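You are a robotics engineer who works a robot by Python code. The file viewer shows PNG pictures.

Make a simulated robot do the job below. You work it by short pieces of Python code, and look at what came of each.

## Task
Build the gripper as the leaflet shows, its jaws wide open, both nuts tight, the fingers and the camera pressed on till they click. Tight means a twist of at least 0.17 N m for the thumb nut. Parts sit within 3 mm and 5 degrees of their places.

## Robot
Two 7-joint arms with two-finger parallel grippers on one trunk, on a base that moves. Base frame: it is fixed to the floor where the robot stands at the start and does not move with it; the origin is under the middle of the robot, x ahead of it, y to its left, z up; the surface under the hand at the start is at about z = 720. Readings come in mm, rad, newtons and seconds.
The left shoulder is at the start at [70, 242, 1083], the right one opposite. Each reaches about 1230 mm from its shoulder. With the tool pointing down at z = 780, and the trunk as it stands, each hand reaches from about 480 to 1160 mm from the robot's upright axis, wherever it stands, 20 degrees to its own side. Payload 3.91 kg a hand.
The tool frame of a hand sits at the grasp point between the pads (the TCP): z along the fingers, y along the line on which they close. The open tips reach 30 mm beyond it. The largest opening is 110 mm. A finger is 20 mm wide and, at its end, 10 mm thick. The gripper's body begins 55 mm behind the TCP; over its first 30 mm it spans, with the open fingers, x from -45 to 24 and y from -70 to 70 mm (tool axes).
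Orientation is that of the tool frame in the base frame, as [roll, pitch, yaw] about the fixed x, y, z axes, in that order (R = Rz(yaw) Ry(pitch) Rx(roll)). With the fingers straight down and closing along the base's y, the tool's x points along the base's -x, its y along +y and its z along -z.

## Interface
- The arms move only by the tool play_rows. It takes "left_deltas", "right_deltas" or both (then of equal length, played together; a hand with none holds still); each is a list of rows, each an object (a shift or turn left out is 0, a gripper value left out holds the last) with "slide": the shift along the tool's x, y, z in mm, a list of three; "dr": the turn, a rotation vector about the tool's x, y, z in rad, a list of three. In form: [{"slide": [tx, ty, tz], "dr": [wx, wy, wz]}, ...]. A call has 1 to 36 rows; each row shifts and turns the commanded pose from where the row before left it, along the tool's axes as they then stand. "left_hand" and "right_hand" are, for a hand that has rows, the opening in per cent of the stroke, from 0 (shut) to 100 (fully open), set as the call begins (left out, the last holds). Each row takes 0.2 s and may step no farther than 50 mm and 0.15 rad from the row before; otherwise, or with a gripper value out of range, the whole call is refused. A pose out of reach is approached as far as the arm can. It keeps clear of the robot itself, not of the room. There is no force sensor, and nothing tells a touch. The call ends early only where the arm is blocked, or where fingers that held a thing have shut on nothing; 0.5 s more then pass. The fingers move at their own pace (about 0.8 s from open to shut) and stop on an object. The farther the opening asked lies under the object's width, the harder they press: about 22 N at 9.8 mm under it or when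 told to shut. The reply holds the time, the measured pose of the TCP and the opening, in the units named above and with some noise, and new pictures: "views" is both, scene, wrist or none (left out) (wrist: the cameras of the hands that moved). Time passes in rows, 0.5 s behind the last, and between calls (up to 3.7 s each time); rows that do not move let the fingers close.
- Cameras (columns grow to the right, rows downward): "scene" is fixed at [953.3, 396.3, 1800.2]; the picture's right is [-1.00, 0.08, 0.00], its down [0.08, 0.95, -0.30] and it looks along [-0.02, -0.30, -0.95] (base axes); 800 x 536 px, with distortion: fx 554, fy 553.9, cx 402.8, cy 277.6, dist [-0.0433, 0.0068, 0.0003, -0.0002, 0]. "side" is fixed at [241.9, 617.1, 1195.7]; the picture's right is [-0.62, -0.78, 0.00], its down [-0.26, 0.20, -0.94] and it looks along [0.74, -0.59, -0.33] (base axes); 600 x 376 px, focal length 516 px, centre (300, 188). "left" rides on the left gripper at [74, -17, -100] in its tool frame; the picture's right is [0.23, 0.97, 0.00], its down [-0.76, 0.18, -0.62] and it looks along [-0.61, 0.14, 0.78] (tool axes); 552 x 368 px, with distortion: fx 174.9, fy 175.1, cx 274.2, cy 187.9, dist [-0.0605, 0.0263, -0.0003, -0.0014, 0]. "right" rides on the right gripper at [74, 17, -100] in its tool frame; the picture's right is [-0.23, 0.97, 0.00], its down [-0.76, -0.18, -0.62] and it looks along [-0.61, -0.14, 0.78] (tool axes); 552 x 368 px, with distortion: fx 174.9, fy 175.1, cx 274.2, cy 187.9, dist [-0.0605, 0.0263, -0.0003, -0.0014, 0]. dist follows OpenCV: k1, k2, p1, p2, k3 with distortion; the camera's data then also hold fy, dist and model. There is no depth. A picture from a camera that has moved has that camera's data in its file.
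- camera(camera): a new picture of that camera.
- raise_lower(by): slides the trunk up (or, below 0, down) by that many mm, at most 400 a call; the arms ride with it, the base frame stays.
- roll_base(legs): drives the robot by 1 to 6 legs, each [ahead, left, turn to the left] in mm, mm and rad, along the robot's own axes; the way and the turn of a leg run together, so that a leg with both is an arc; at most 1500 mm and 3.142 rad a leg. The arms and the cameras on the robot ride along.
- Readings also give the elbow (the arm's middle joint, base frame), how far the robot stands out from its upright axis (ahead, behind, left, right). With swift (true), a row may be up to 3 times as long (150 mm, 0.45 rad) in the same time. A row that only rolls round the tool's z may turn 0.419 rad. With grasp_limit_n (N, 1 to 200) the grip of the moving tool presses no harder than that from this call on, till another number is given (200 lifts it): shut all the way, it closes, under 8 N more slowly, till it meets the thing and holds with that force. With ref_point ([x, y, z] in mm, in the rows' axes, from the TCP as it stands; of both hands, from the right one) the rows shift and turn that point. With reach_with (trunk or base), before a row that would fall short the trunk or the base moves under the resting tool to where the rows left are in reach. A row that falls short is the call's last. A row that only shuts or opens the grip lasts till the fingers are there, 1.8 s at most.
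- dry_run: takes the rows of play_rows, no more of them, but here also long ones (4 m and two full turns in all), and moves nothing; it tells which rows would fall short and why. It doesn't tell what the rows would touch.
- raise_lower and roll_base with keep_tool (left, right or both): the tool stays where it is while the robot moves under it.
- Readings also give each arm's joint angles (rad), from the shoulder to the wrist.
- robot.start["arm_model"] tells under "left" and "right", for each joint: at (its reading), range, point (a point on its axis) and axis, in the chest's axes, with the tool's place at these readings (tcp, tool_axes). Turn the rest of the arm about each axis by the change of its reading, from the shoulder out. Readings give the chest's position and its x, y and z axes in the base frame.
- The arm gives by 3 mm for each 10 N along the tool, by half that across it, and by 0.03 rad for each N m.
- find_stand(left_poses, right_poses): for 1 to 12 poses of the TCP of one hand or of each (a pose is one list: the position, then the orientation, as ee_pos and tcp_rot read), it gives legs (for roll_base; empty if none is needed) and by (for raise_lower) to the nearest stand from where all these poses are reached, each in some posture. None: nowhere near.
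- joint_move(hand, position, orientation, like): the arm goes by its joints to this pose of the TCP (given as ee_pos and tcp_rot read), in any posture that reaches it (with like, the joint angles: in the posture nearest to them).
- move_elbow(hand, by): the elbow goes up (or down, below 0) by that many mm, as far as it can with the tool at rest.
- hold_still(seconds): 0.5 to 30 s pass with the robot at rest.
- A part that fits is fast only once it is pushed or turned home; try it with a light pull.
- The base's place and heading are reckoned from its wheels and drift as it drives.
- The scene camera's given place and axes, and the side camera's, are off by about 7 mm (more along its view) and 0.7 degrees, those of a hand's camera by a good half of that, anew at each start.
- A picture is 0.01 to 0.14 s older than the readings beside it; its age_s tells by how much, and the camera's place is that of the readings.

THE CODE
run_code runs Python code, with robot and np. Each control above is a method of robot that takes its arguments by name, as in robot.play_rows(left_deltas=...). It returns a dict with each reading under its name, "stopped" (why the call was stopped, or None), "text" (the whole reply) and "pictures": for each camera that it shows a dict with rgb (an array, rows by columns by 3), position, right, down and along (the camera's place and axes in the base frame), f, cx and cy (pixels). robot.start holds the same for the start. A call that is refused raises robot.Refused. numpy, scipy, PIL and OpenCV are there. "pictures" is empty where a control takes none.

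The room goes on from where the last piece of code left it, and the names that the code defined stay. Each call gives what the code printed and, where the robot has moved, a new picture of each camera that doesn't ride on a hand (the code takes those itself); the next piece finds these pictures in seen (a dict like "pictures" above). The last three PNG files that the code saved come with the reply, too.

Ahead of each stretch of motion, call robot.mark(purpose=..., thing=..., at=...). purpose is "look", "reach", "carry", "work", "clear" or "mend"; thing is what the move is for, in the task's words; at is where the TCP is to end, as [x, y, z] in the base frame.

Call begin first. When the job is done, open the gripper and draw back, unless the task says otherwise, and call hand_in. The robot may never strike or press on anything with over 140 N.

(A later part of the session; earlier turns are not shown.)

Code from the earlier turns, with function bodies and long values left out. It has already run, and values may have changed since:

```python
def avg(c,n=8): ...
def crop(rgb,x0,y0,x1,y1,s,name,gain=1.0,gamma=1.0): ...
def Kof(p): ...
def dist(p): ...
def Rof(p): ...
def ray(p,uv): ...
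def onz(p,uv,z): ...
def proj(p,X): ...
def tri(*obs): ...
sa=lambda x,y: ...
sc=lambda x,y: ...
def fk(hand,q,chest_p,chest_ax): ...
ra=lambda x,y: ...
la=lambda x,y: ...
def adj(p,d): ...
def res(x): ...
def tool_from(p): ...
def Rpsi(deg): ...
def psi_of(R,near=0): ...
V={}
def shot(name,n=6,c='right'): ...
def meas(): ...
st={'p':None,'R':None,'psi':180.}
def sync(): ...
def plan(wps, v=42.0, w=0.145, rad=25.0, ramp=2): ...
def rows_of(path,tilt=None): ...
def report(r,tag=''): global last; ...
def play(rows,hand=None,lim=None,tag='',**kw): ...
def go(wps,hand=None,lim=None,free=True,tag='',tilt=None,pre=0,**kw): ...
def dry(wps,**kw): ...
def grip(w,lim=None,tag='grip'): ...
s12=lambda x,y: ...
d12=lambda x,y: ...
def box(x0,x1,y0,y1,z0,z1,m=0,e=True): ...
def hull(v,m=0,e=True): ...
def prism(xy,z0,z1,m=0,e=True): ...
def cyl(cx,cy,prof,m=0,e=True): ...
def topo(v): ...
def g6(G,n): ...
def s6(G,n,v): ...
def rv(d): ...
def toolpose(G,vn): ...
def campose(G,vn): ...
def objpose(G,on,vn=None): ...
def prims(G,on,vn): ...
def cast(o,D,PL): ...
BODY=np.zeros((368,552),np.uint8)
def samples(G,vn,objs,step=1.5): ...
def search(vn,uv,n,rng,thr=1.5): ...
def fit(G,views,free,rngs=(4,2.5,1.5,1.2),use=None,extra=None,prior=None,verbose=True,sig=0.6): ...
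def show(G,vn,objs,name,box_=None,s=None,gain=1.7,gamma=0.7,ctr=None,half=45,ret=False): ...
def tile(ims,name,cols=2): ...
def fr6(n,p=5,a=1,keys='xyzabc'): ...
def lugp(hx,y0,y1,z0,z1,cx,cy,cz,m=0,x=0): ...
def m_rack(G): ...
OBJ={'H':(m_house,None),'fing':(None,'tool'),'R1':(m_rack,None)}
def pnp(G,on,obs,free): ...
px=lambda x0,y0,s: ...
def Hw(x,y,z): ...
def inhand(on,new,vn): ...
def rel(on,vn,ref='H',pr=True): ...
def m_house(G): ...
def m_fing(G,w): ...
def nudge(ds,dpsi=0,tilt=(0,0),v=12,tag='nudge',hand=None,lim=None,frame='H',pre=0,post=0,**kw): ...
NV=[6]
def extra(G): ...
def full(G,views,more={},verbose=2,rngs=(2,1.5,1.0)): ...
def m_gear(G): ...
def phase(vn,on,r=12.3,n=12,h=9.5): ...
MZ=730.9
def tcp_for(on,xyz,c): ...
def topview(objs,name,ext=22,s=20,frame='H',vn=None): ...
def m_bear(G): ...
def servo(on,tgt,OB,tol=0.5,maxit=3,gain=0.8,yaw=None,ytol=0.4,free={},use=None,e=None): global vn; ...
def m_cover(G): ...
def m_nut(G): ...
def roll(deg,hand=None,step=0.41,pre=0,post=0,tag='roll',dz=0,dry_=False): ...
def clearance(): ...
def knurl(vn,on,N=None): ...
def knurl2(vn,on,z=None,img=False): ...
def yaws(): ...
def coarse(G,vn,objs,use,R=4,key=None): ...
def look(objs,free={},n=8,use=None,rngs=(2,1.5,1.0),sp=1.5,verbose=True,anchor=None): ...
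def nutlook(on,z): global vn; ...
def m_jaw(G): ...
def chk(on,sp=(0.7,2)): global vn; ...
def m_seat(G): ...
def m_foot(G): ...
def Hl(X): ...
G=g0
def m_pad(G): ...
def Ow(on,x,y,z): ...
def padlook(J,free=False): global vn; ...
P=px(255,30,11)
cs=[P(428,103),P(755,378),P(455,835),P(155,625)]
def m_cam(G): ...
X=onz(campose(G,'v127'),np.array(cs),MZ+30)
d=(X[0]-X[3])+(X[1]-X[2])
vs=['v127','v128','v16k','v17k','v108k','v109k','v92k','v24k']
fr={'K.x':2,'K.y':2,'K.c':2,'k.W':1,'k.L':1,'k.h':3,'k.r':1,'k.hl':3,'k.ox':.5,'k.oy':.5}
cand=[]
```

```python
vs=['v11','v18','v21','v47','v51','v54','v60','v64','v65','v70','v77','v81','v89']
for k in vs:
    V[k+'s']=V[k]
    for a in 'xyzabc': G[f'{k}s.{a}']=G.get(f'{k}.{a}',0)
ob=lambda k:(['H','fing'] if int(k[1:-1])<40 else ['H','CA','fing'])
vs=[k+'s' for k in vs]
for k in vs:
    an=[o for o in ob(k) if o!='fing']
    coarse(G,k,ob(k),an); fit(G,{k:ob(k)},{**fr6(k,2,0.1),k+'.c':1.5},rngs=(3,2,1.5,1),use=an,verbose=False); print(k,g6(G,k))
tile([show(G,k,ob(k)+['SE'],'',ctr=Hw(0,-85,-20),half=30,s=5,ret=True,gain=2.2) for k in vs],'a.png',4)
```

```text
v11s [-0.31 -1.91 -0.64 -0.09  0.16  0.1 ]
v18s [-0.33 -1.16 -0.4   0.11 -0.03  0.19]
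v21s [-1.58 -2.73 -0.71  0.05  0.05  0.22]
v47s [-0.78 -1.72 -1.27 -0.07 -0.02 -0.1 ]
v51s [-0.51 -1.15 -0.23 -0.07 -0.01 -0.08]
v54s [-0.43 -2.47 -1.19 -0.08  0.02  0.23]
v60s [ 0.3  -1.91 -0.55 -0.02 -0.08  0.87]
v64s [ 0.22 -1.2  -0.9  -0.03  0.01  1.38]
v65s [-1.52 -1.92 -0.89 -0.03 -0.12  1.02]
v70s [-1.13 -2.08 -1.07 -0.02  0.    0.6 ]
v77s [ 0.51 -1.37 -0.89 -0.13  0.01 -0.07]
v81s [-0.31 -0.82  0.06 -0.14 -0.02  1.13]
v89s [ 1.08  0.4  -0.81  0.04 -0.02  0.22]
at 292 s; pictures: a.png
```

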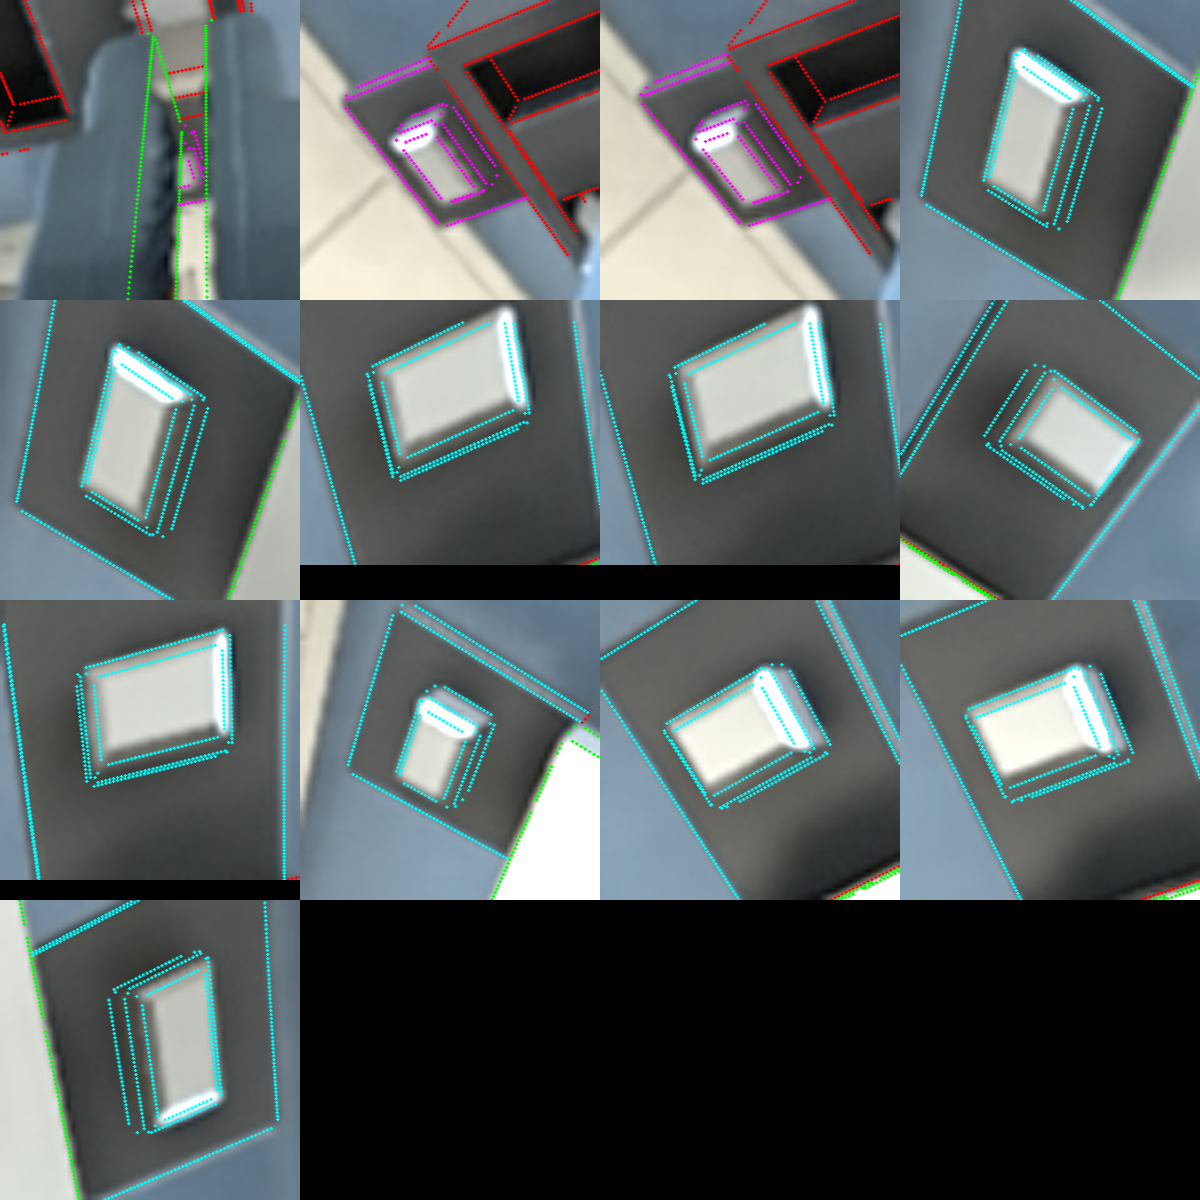

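```python
vs=vs[1:]
fr={'s.W':1,'s.L':1,'s.z':2,'s.t':3,'s.lx':1,'s.ly':1,'s.y':1,'s.lz':2,'SE.x':.5}
for k in vs: fr.update({**fr6(k,1,0.08),k+'.c':.3})
fit(G,{k:ob(k)+['SE'] for k in vs},fr,rngs=(2,1.5,1),use=['H','CA','SE'],verbose=2)
sel=['v18s','v51s','v60s','v64s','v70s','v77s','v89s','v65s']
tile([show(G,k,ob(k)+['SE'],'',ctr=Hw(0,-87,-20),half=22,s=8,ret=True,gain=2.0) for k in sel],'a.png',4)
tile([show(G,k,[],'',ctr=Hw(0,-87,-20),half=22,s=8,ret=True,gain=2.0) for k in sel],'b.png',4)
```

```text
v18s/H:715,0.34 v18s/SE:102,0.41 v21s/H:687,0.35 v21s/SE:109,0.40 v47s/H:113,0.52 v47s/CA:602,0.29 v47s/SE:213,0.31 v51s/H:127,0.55 v51s/CA:650,0.32 v51s/SE:223,0.29 v54s/H:177,0.52 v54s/CA:599,0.35 v54s/SE:157,0.26 v60s/H:152,0.49 v60s/CA:629,0.37 v60s/SE:159,0.27 v64s/H:265,0.38 v64s/CA:421,0.27 v64s/SE:199,0.35 v65s/H:159,0.50 v65s/CA:614,0.37 v65s/SE:199,0.24 v70s/H:74,0.40 v70s/CA:297,0.30 v70s/SE:140,0.29 v77s/H:177,0.43 v77s/CA:522,0.37 v77s/SE:228,0.20 v81s/H:187,0.43 v81s/CA:512,0.37 v81s/SE:229,0.23 v89s/H:181,0.63 v89s/CA:672,0.33 v89s/SE:198,0.35
s.W=19.25±0.02  s.L=105.67±0.05  s.z=-26.39±0.11  s.t=5.34±0.21  s.lx=9.79±0.04  s.ly=6.13±0.02  s.y=86.89±0.04  s.lz=-14.76±0.13  SE.x=0.41±0.03
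at 292 s; pictures: a.png, b.png
```

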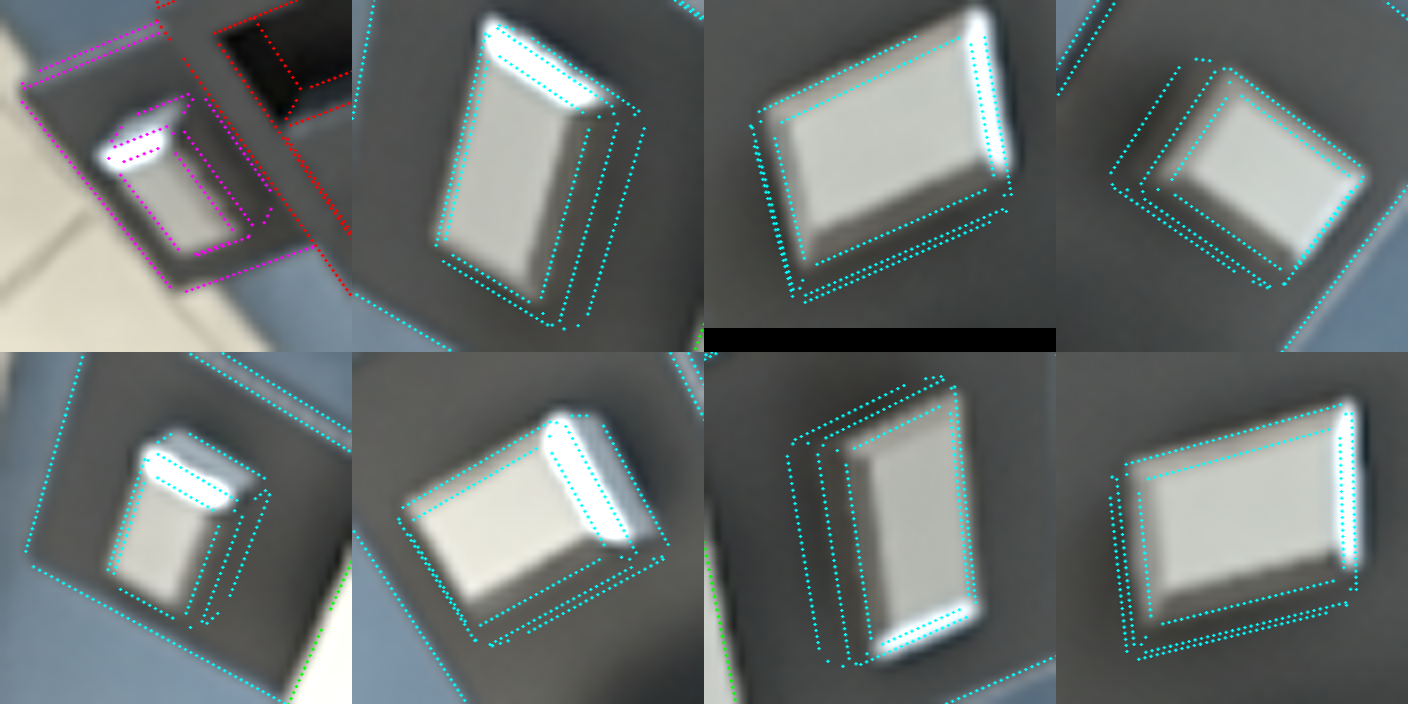

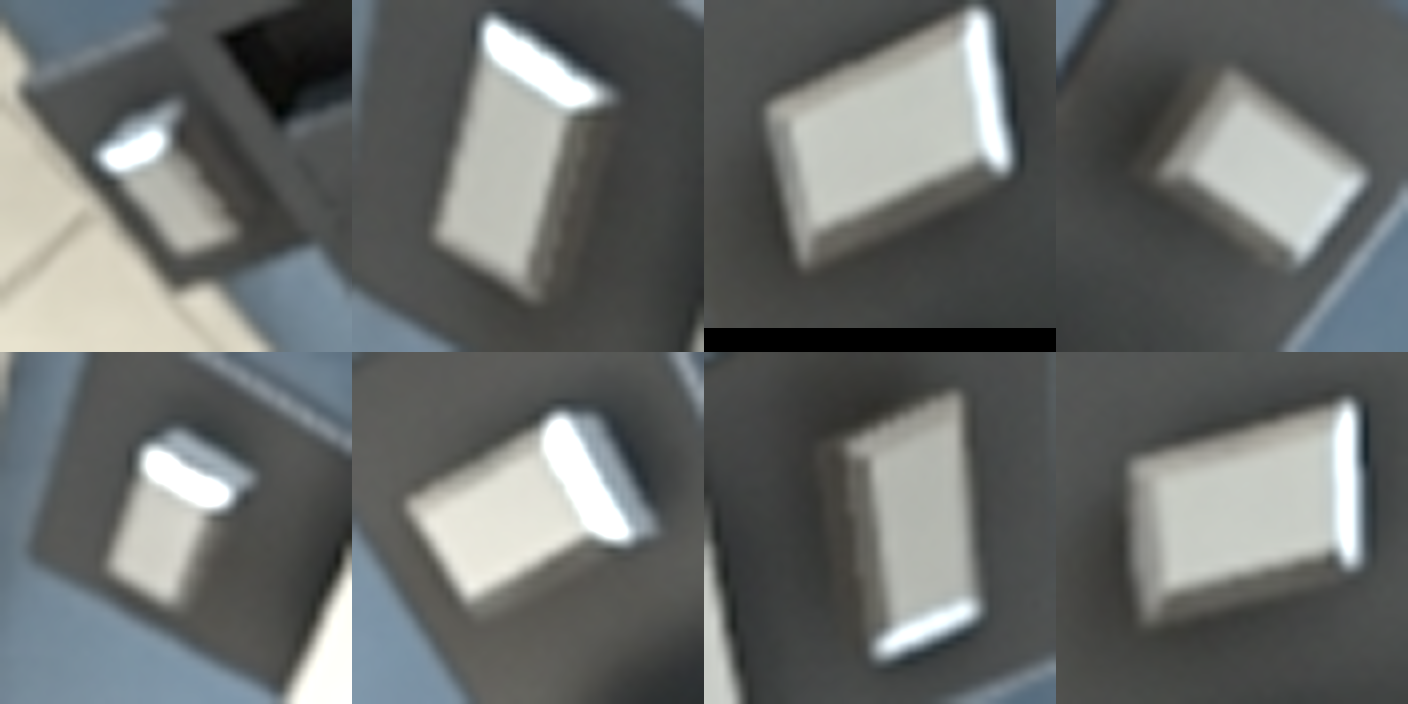

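```python
def m_seat(G):
    g=lambda k:G['s.'+k]
    return [box(-g('W'),g('W'),-g('L'),-63,g('z')-g('t'),g('z')),lugp(g('lx'),-g('y')-g('ly'),-g('y')+g('ly'),g('z'),g('lz'),g('c'),g('c'),g('cz'),1,g('x'))]
OBJ['SE']=(m_seat,'H')
G.update({'s.lx':9.5,'s.ly':5.6,'s.y':87.6,'s.c':1.7,'s.cz':2.7,'s.x':0,'SE.x':0,'s.lz':-15.5})
fr={'s.W':1,'s.L':1,'s.z':2,'s.t':3,'s.lx':1,'s.ly':1,'s.y':1,'s.lz':2,'SE.x':.5,'s.x':.5,'s.c':.5,'s.cz':1}
for k in vs: fr.update({**fr6(k,1,0.08),k+'.c':.3})
fit(G,{k:ob(k)+['SE'] for k in vs},fr,rngs=(1.5,1,0.8),use=['H','CA','SE'],verbose=2)
tile([show(G,k,ob(k)+['SE'],'',ctr=Hw(0,-87,-20),half=22,s=8,ret=True,gain=2.0) for k in sel],'a.png',4)
```

```text
v18s/H:649,0.26 v18s/SE:91,0.32 v21s/H:617,0.26 v21s/SE:97,0.32 v47s/H:82,0.39 v47s/CA:558,0.23 v47s/SE:201,0.24 v51s/H:82,0.36 v51s/CA:581,0.23 v51s/SE:215,0.23 v54s/H:127,0.35 v54s/CA:551,0.29 v54s/SE:194,0.25 v60s/H:124,0.37 v60s/CA:553,0.28 v60s/SE:194,0.24 v64s/H:236,0.30 v64s/CA:411,0.23 v64s/SE:206,0.28 v65s/H:124,0.39 v65s/CA:544,0.29 v65s/SE:236,0.26 v70s/H:66,0.35 v70s/CA:274,0.23 v70s/SE:141,0.22 v77s/H:159,0.39 v77s/CA:480,0.30 v77s/SE:249,0.19 v81s/H:160,0.33 v81s/CA:463,0.31 v81s/SE:264,0.27 v89s/H:70,0.37 v89s/CA:606,0.25 v89s/SE:201,0.26
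s.W=19.25±0.02  s.L=105.65±0.05  s.z=-26.33±0.11  s.t=5.21±0.20  s.lx=9.13±0.03  s.ly=5.14±0.03  s.y=87.83±0.03  s.lz=-14.77±0.14  SE.x=0.42±0.03  s.x=-0.67±0.03  s.c=1.55±0.03  s.cz=2.39±0.15
at 292 s; pictures: a.png
```

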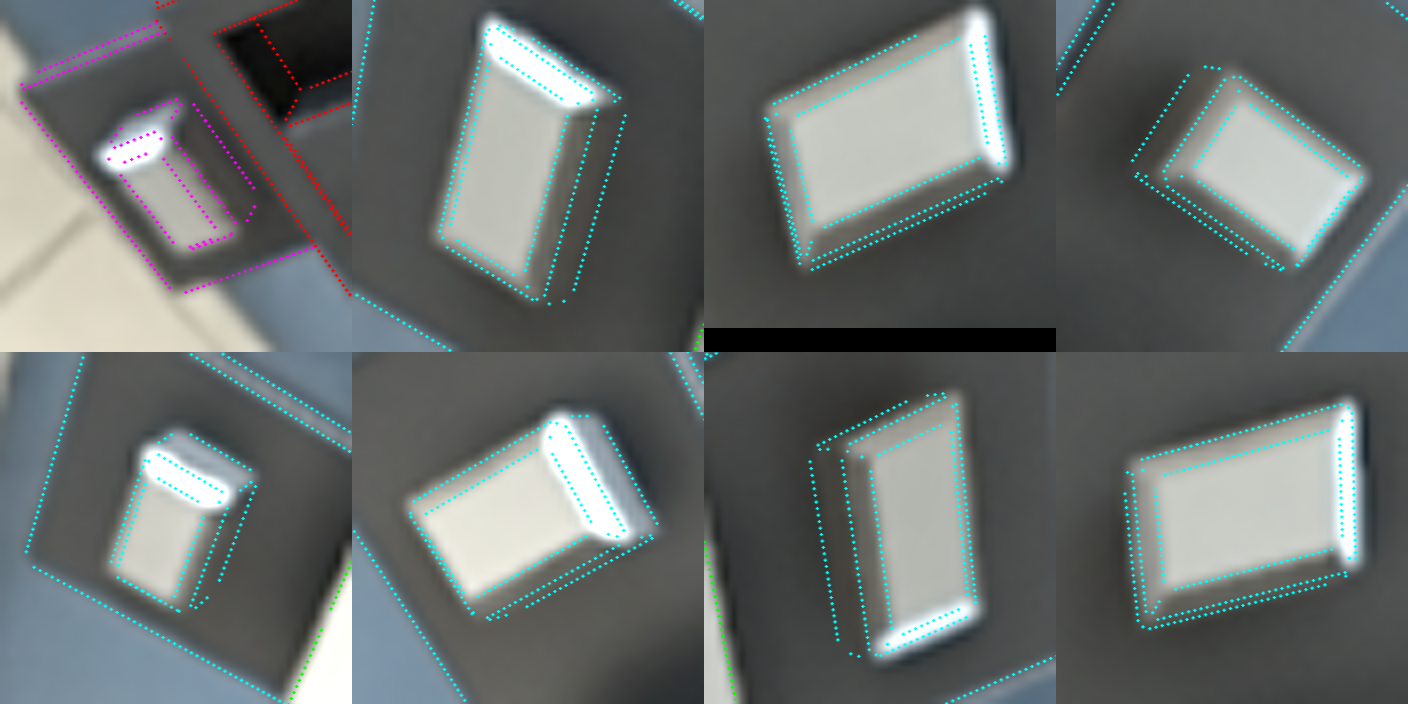

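```python
G['s.x']=0; G['SE.x']=0.1
ps=G['K.c']+90; tg=Ow('K',0,0,0); zt=MZ+30+12
W=[(st['p']+[0,0,42],st['psi']),(np.r_[tg[:2]+[10,-55],930],ps+6),(np.r_[tg[:2],MZ+30+90],ps),(np.r_[tg[:2],zt],ps)]
dry(W,ramp=3)
for q in plan(W,ramp=3): print(q)
robot.mark(purpose='reach',thing='camera',at=[float(tg[0]),float(tg[1]),float(zt)])
go(W,hand=53,free=False,ramp=3,tag='to K')
vn=look(['K','fing'],{},anchor=['K'],sp=1.5); e=rel('fing',vn,'K')
show(G,vn,['K','fing'],'a.png',(225,110,335,210),9)
```

```text
13 every row is in reach
[ 869.66 -167.95  906.13   94.72]
[ 869.34 -166.33  926.22   94.49]
[ 864.26 -140.58  936.89   90.88]
[ 856.41 -100.78  935.29   85.31]
[848.56 -60.99 933.7   79.74]
[840.71 -21.19 932.1   74.16]
[832.91  18.46 929.19  68.64]
[827.17  48.87 904.5   64.9 ]
[822.98  71.92 871.35  62.39]
[820.46  85.75 833.78  60.88]
[820.39  86.14 803.34  60.84]
[820.39  86.14 783.05  60.84]
[820.39  86.14 772.9   60.84]
to K[13] t=295.0 stop=None p=[819.31  87.06 774.57] psi=60.57 err=[-1.08  0.92  1.67] erot(mrad)=[0.68 1.98 4.63] ee-p=[-0.41  2.34 -0.27] w=53.1 j7=0.436 elbow=[738.3, -390.8, 1104.5]
v137/K:209,0.25 v137/fing:137,0.42
v137.x=0.31±0.13  v137.y=0.92±0.15  v137.z=-0.10±0.30  v137.a=0.01±0.08  v137.b=0.01±0.08  v137.c=0.16±0.21
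fing in K @v137: [-1.6   1.29 13.56  0.05 -0.12 89.9 ]
a.png v137 origin 225 110 scale 9
at 295 s; pictures: scene, side, a.png
```

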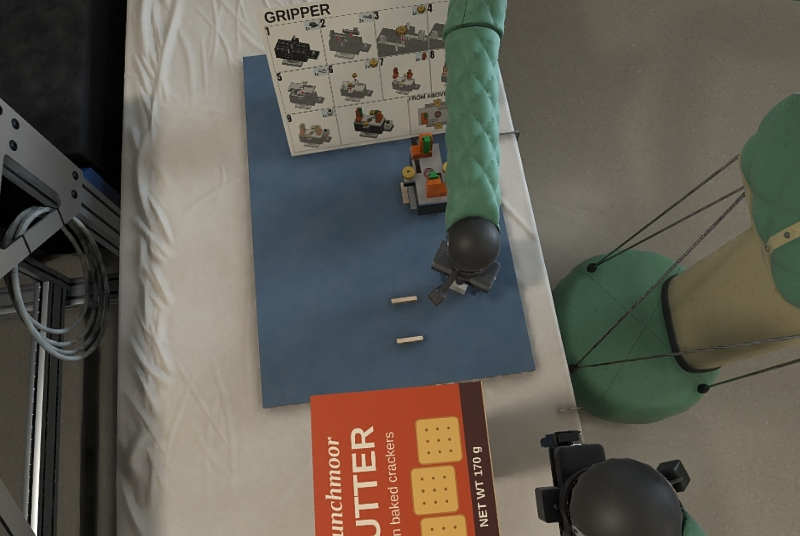

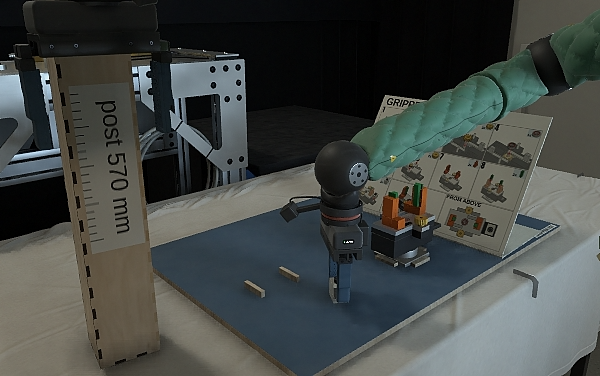

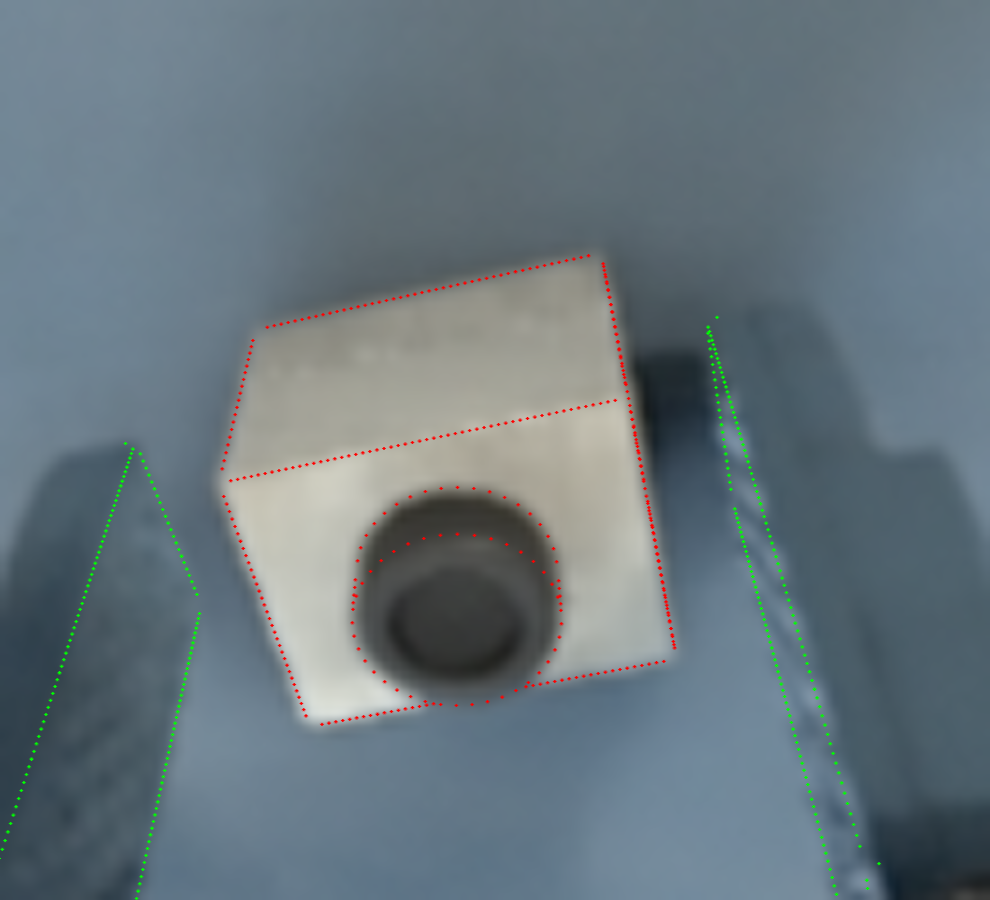

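```python
nudge([1.5,-1.1,-2.5],v=3,frame='K',hand=0,post=3,tag='grip K')
NV[0]+=1; vn=f'v{NV[0]}'; shot(vn,10)
OBJ['TK']=(m_cam,'tool'); s6(G,'TK',[0,0.2,-11,0,0,-90])
fit(G,{vn:['TK','fing']},{**fr6('TK',1.2,0.6),'TK.z':1},rngs=(2.5,2,1.5,1))
print(g6(G,'TK'), objpose(G,'TK',vn)[0])
show(G,vn,['TK','fing'],'a.png',(225,110,335,210),9)
```

```text
grip K[3] t=296.5 stop=None p=[821.16  86.46 773.18] psi=60.67 err=[-0.    2.02  2.78] erot(mrad)=[5.2  2.92 2.79] ee-p=[-1.26  0.74  0.42] w=34.2 j7=0.428 elbow=[740.5, -393.4, 1104.7]
v138/TK:167,0.29 v138/fing:64,0.42
TK.x=-1.02±0.20  TK.y=-0.35±0.17  TK.z=-12.31±0.35  TK.a=-0.58±0.28  TK.b=-0.09±0.31  TK.c=-89.90±0.35
[ -1.02  -0.35 -12.31  -0.58  -0.09 -89.9 ] [820.84  85.62 730.86]
a.png v138 origin 225 110 scale 9
at 297 s; pictures: scene, side, a.png
```

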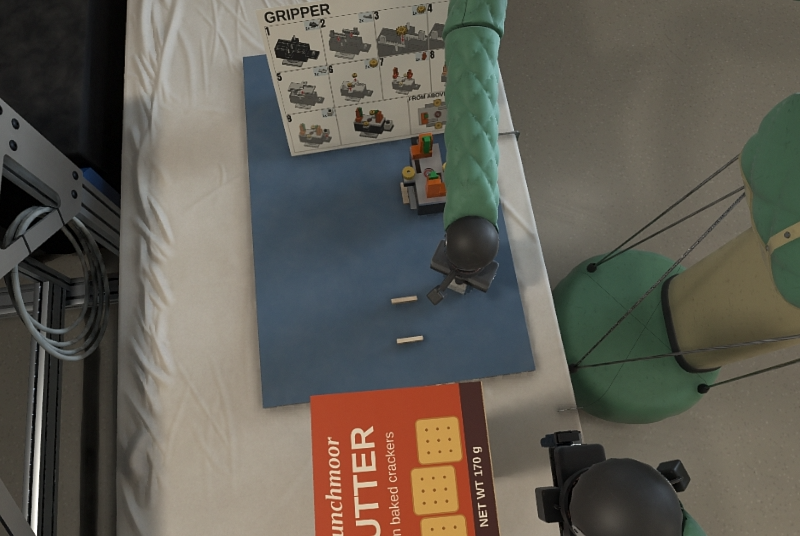

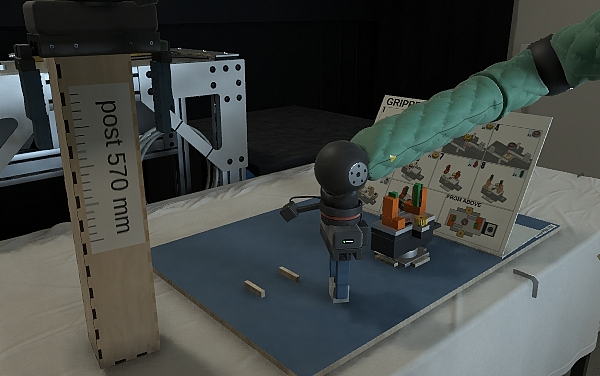

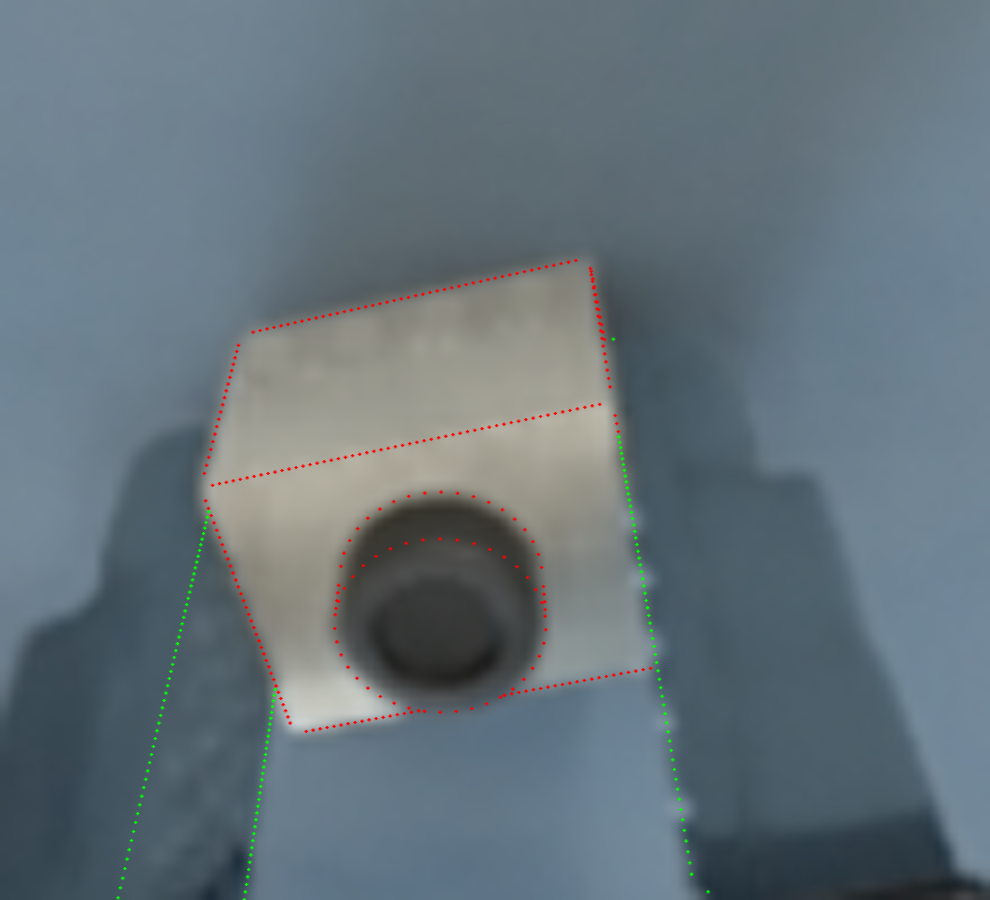

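```python
tp,ps=tcp_for('TK',[0,-87.8,-26.3],0); print(tp,ps)
W=[(st['p']+[0,0,75],st['psi']),(np.array([835,5,936.]),st['psi']+9),(np.r_[tp[:2]+[0,-1],936],ps),(tp+[0,0,50],ps)]
dry(W,ramp=3)
for q in plan(W,ramp=3,rad=20): print(q,Hl(q[:3]-[0,0,42.3]))
```

```text
[ 871.08 -211.34  817.33] 93.78193090705395
15 every row is in reach
[821.17  84.45 780.27  60.84] [-30.11 211.71 -63.36]
[821.17  84.45 800.    60.84] [-30.11 211.71 -43.63]
[821.19  84.28 829.59  60.85] [-30.09 211.55 -14.04]
[824.06  67.82 864.37  62.72] [-28.35 194.92  20.74]
[828.56  41.97 893.84  65.65] [-25.61 168.83  50.22]
[833.08  16.05 923.25  68.58] [-22.86 142.66  79.62]
[839.06 -19.47 936.    72.53] [-19.29 106.82  92.38]
[845.53 -58.4  936.    76.82] [-15.48  67.54  92.38]
[851.99 -97.33 936.    81.11] [-11.68  28.26  92.38]
[ 858.45 -136.26  936.     85.4 ] [ -7.87 -11.01  92.38]
[ 864.91 -175.18  936.     89.69] [ -4.06 -50.29  92.38]
[ 870.77 -210.33  926.29   93.58] [ -0.59 -85.75  82.67]
[ 871.08 -211.78  896.93   93.78] [ -0.38 -87.21  53.3 ]
[ 871.08 -211.49  877.2    93.78] [ -0.36 -86.93  33.57]
[ 871.08 -211.34  867.33   93.78] [ -0.35 -86.78  23.71]
at 297 s; pictures: scene, side
```

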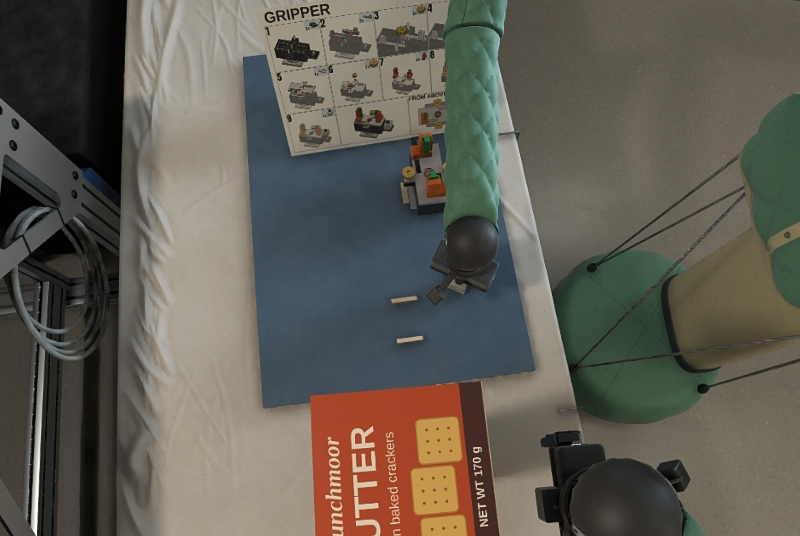

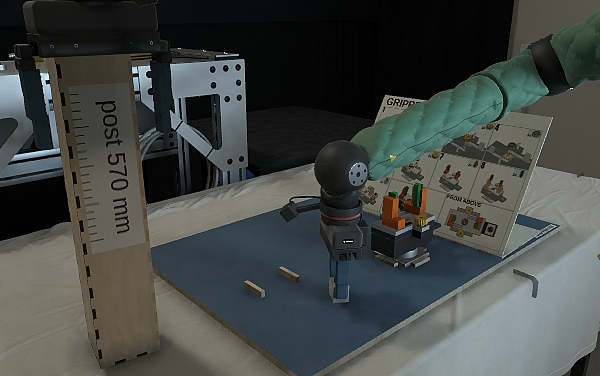

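```python
robot.mark(purpose='carry',thing='camera',at=[float(x) for x in tp])
go(W,free=False,ramp=3,rad=20,v=38,tag='carry K'); print('clear',clearance())
OB=['H','CA','JB','fing','JA','PA','PB','BA','NA','NB','SE','TK']
vn=look(OB,{**fr6('TK',.5,.5),'JB.y':.3,'JB.x':.3,'PB.z':1.5},rngs=(2.5,2,1.5,1)); e=rel('TK',vn)
show(G,vn,OB,'a.png',(170,0,380,215),5)
crop(V[vn]['f32'],170,0,380,215,5,'b.png',1.5,0.8)
```

```text
carry K[16] t=300.5 stop=None p=[ 870.73 -209.9   867.74] psi=93.25 err=[-0.35  1.44  0.41] erot(mrad)=[-3.25  1.39  9.36] ee-p=[-1.63  0.   -0.04] w=34.2 j7=-0.609 elbow=[581.7, -595.9, 1216.2]
clear 142.10478287618758
v139/H:180,0.39 v139/CA:641,0.29 v139/JB:189,0.45 v139/fing:65,0.41 v139/PB:85,0.37 v139/NA:51,0.47 v139/NB:73,0.35 v139/SE:29,0.38 v139/TK:167,0.26
v139.x=-0.70±0.09  v139.y=-0.90±0.07  v139.z=-0.77±0.14  v139.a=-0.02±0.06  v139.b=0.05±0.06  v139.c=0.07±0.04  TK.x=-1.12±0.18  TK.y=-0.45±0.16  TK.z=-12.48±0.31  TK.a=-0.54±0.25  TK.b=-0.30±0.29  TK.c=-89.91±0.33  JB.y=-44.83±0.08  JB.x=-0.14±0.08  PB.z=19.76±0.27
TK in H @v139: [ -0.83 -87.26  23.16  -0.47  -0.43  -0.48]
a.png v139 origin 170 0 scale 5
at 301 s; pictures: scene, side, a.png, b.png
```

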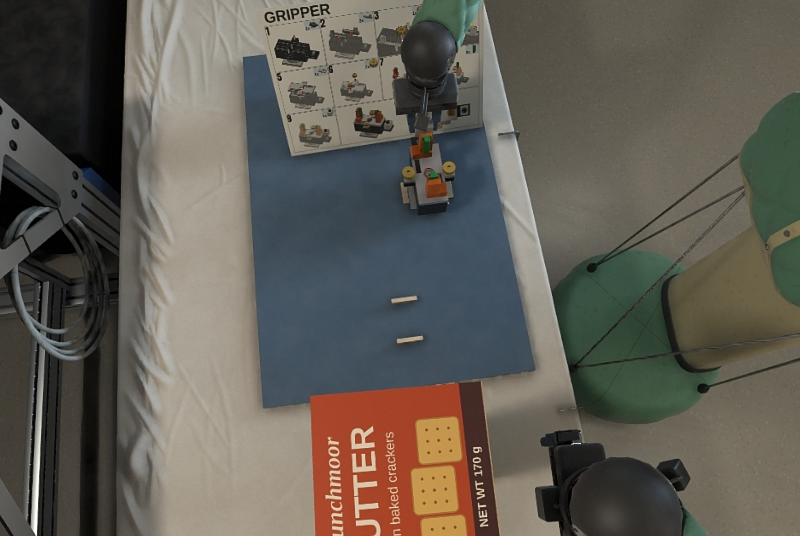

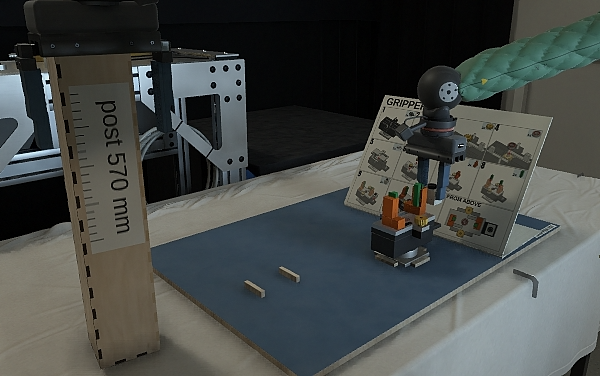

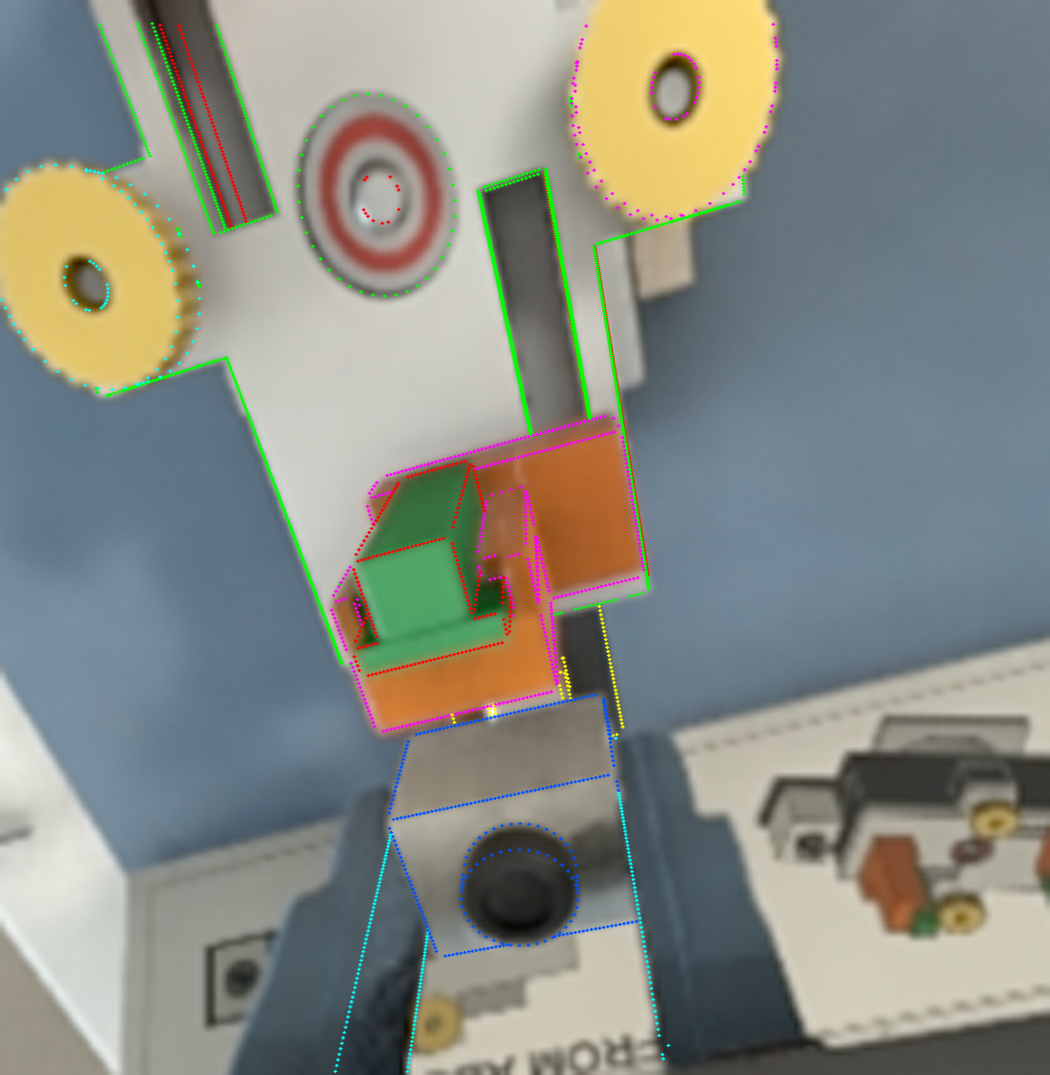

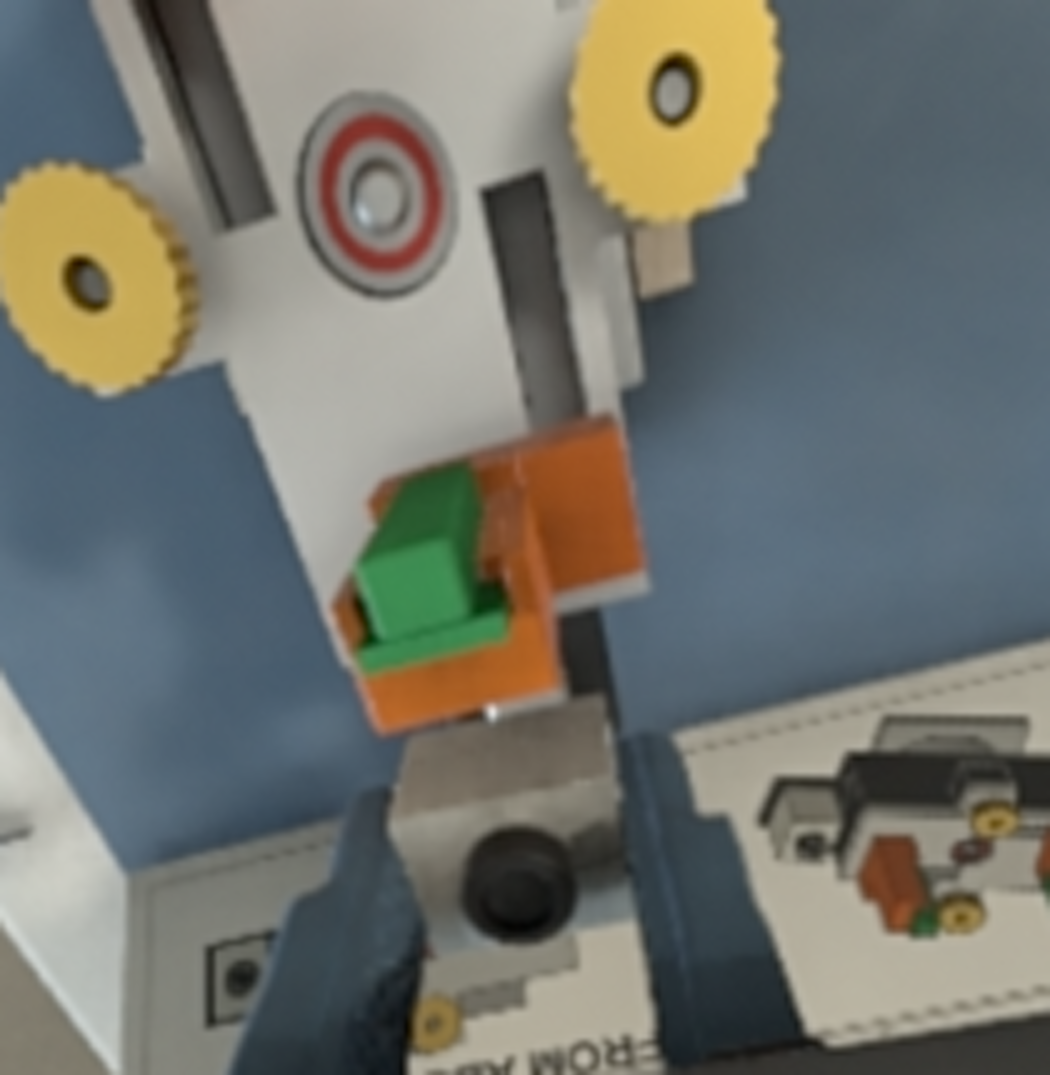

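```python
shot('dref',24,'side'); V['dref']['with']=vn; shot('sref',16,'scene')
nudge([[0.7,-0.5,-12],[0.7,-0.5,-34]],dpsi=0.45,tilt=(0.3,0.3),v=10,post=1)
print('clear',clearance())
vn=look(OB,{'JB.y':.3,'JB.x':.3,'JB.z':1,'JB.a':.3,'JB.b':.3,'PB.z':1.5,'PB.x':.3,'PB.y':.3},rngs=(3,2.5,2,1.5,1)); e=rel('TK',vn)
show(G,vn,OB,'a.png',(130,0,400,215),5)
crop(V[vn]['f32'],130,0,400,215,5,'b.png',1.5,0.8)
```

```text
nudge[5] t=301.9 stop=None p=[ 871.34 -213.15  832.09] psi=93.81 err=[-0.64 -1.21 -1.24] erot(mrad)=[-6.78  4.07  7.36] ee-p=[-0.74  1.15  0.41] w=34.2 j7=-0.625 elbow=[582.8, -591.8, 1206.2]
clear 120.00022498303146
v140/H:182,0.44 v140/CA:1026,0.32 v140/JB:256,0.45 v140/fing:63,0.39 v140/PB:138,0.39 v140/NA:41,0.50 v140/NB:99,0.48 v140/SE:9,0.09 v140/TK:100,0.29
v140.x=-1.20±0.06  v140.y=1.29±0.04  v140.z=-0.51±0.11  v140.a=0.05±0.07  v140.b=0.18±0.07  v140.c=-0.04±0.03  JB.y=-44.63±0.08  JB.x=-0.07±0.08  JB.z=8.50±0.20  JB.a=0.09±0.12  JB.b=0.21±0.12  PB.z=18.39±0.26  PB.x=-0.21±0.09  PB.y=0.10±0.12
TK in H @v140: [ -0.95 -87.91 -12.24   0.06  -0.21  -0.02]
a.png v140 origin 130 0 scale 5
at 302 s; pictures: scene, side, a.png, b.png
```

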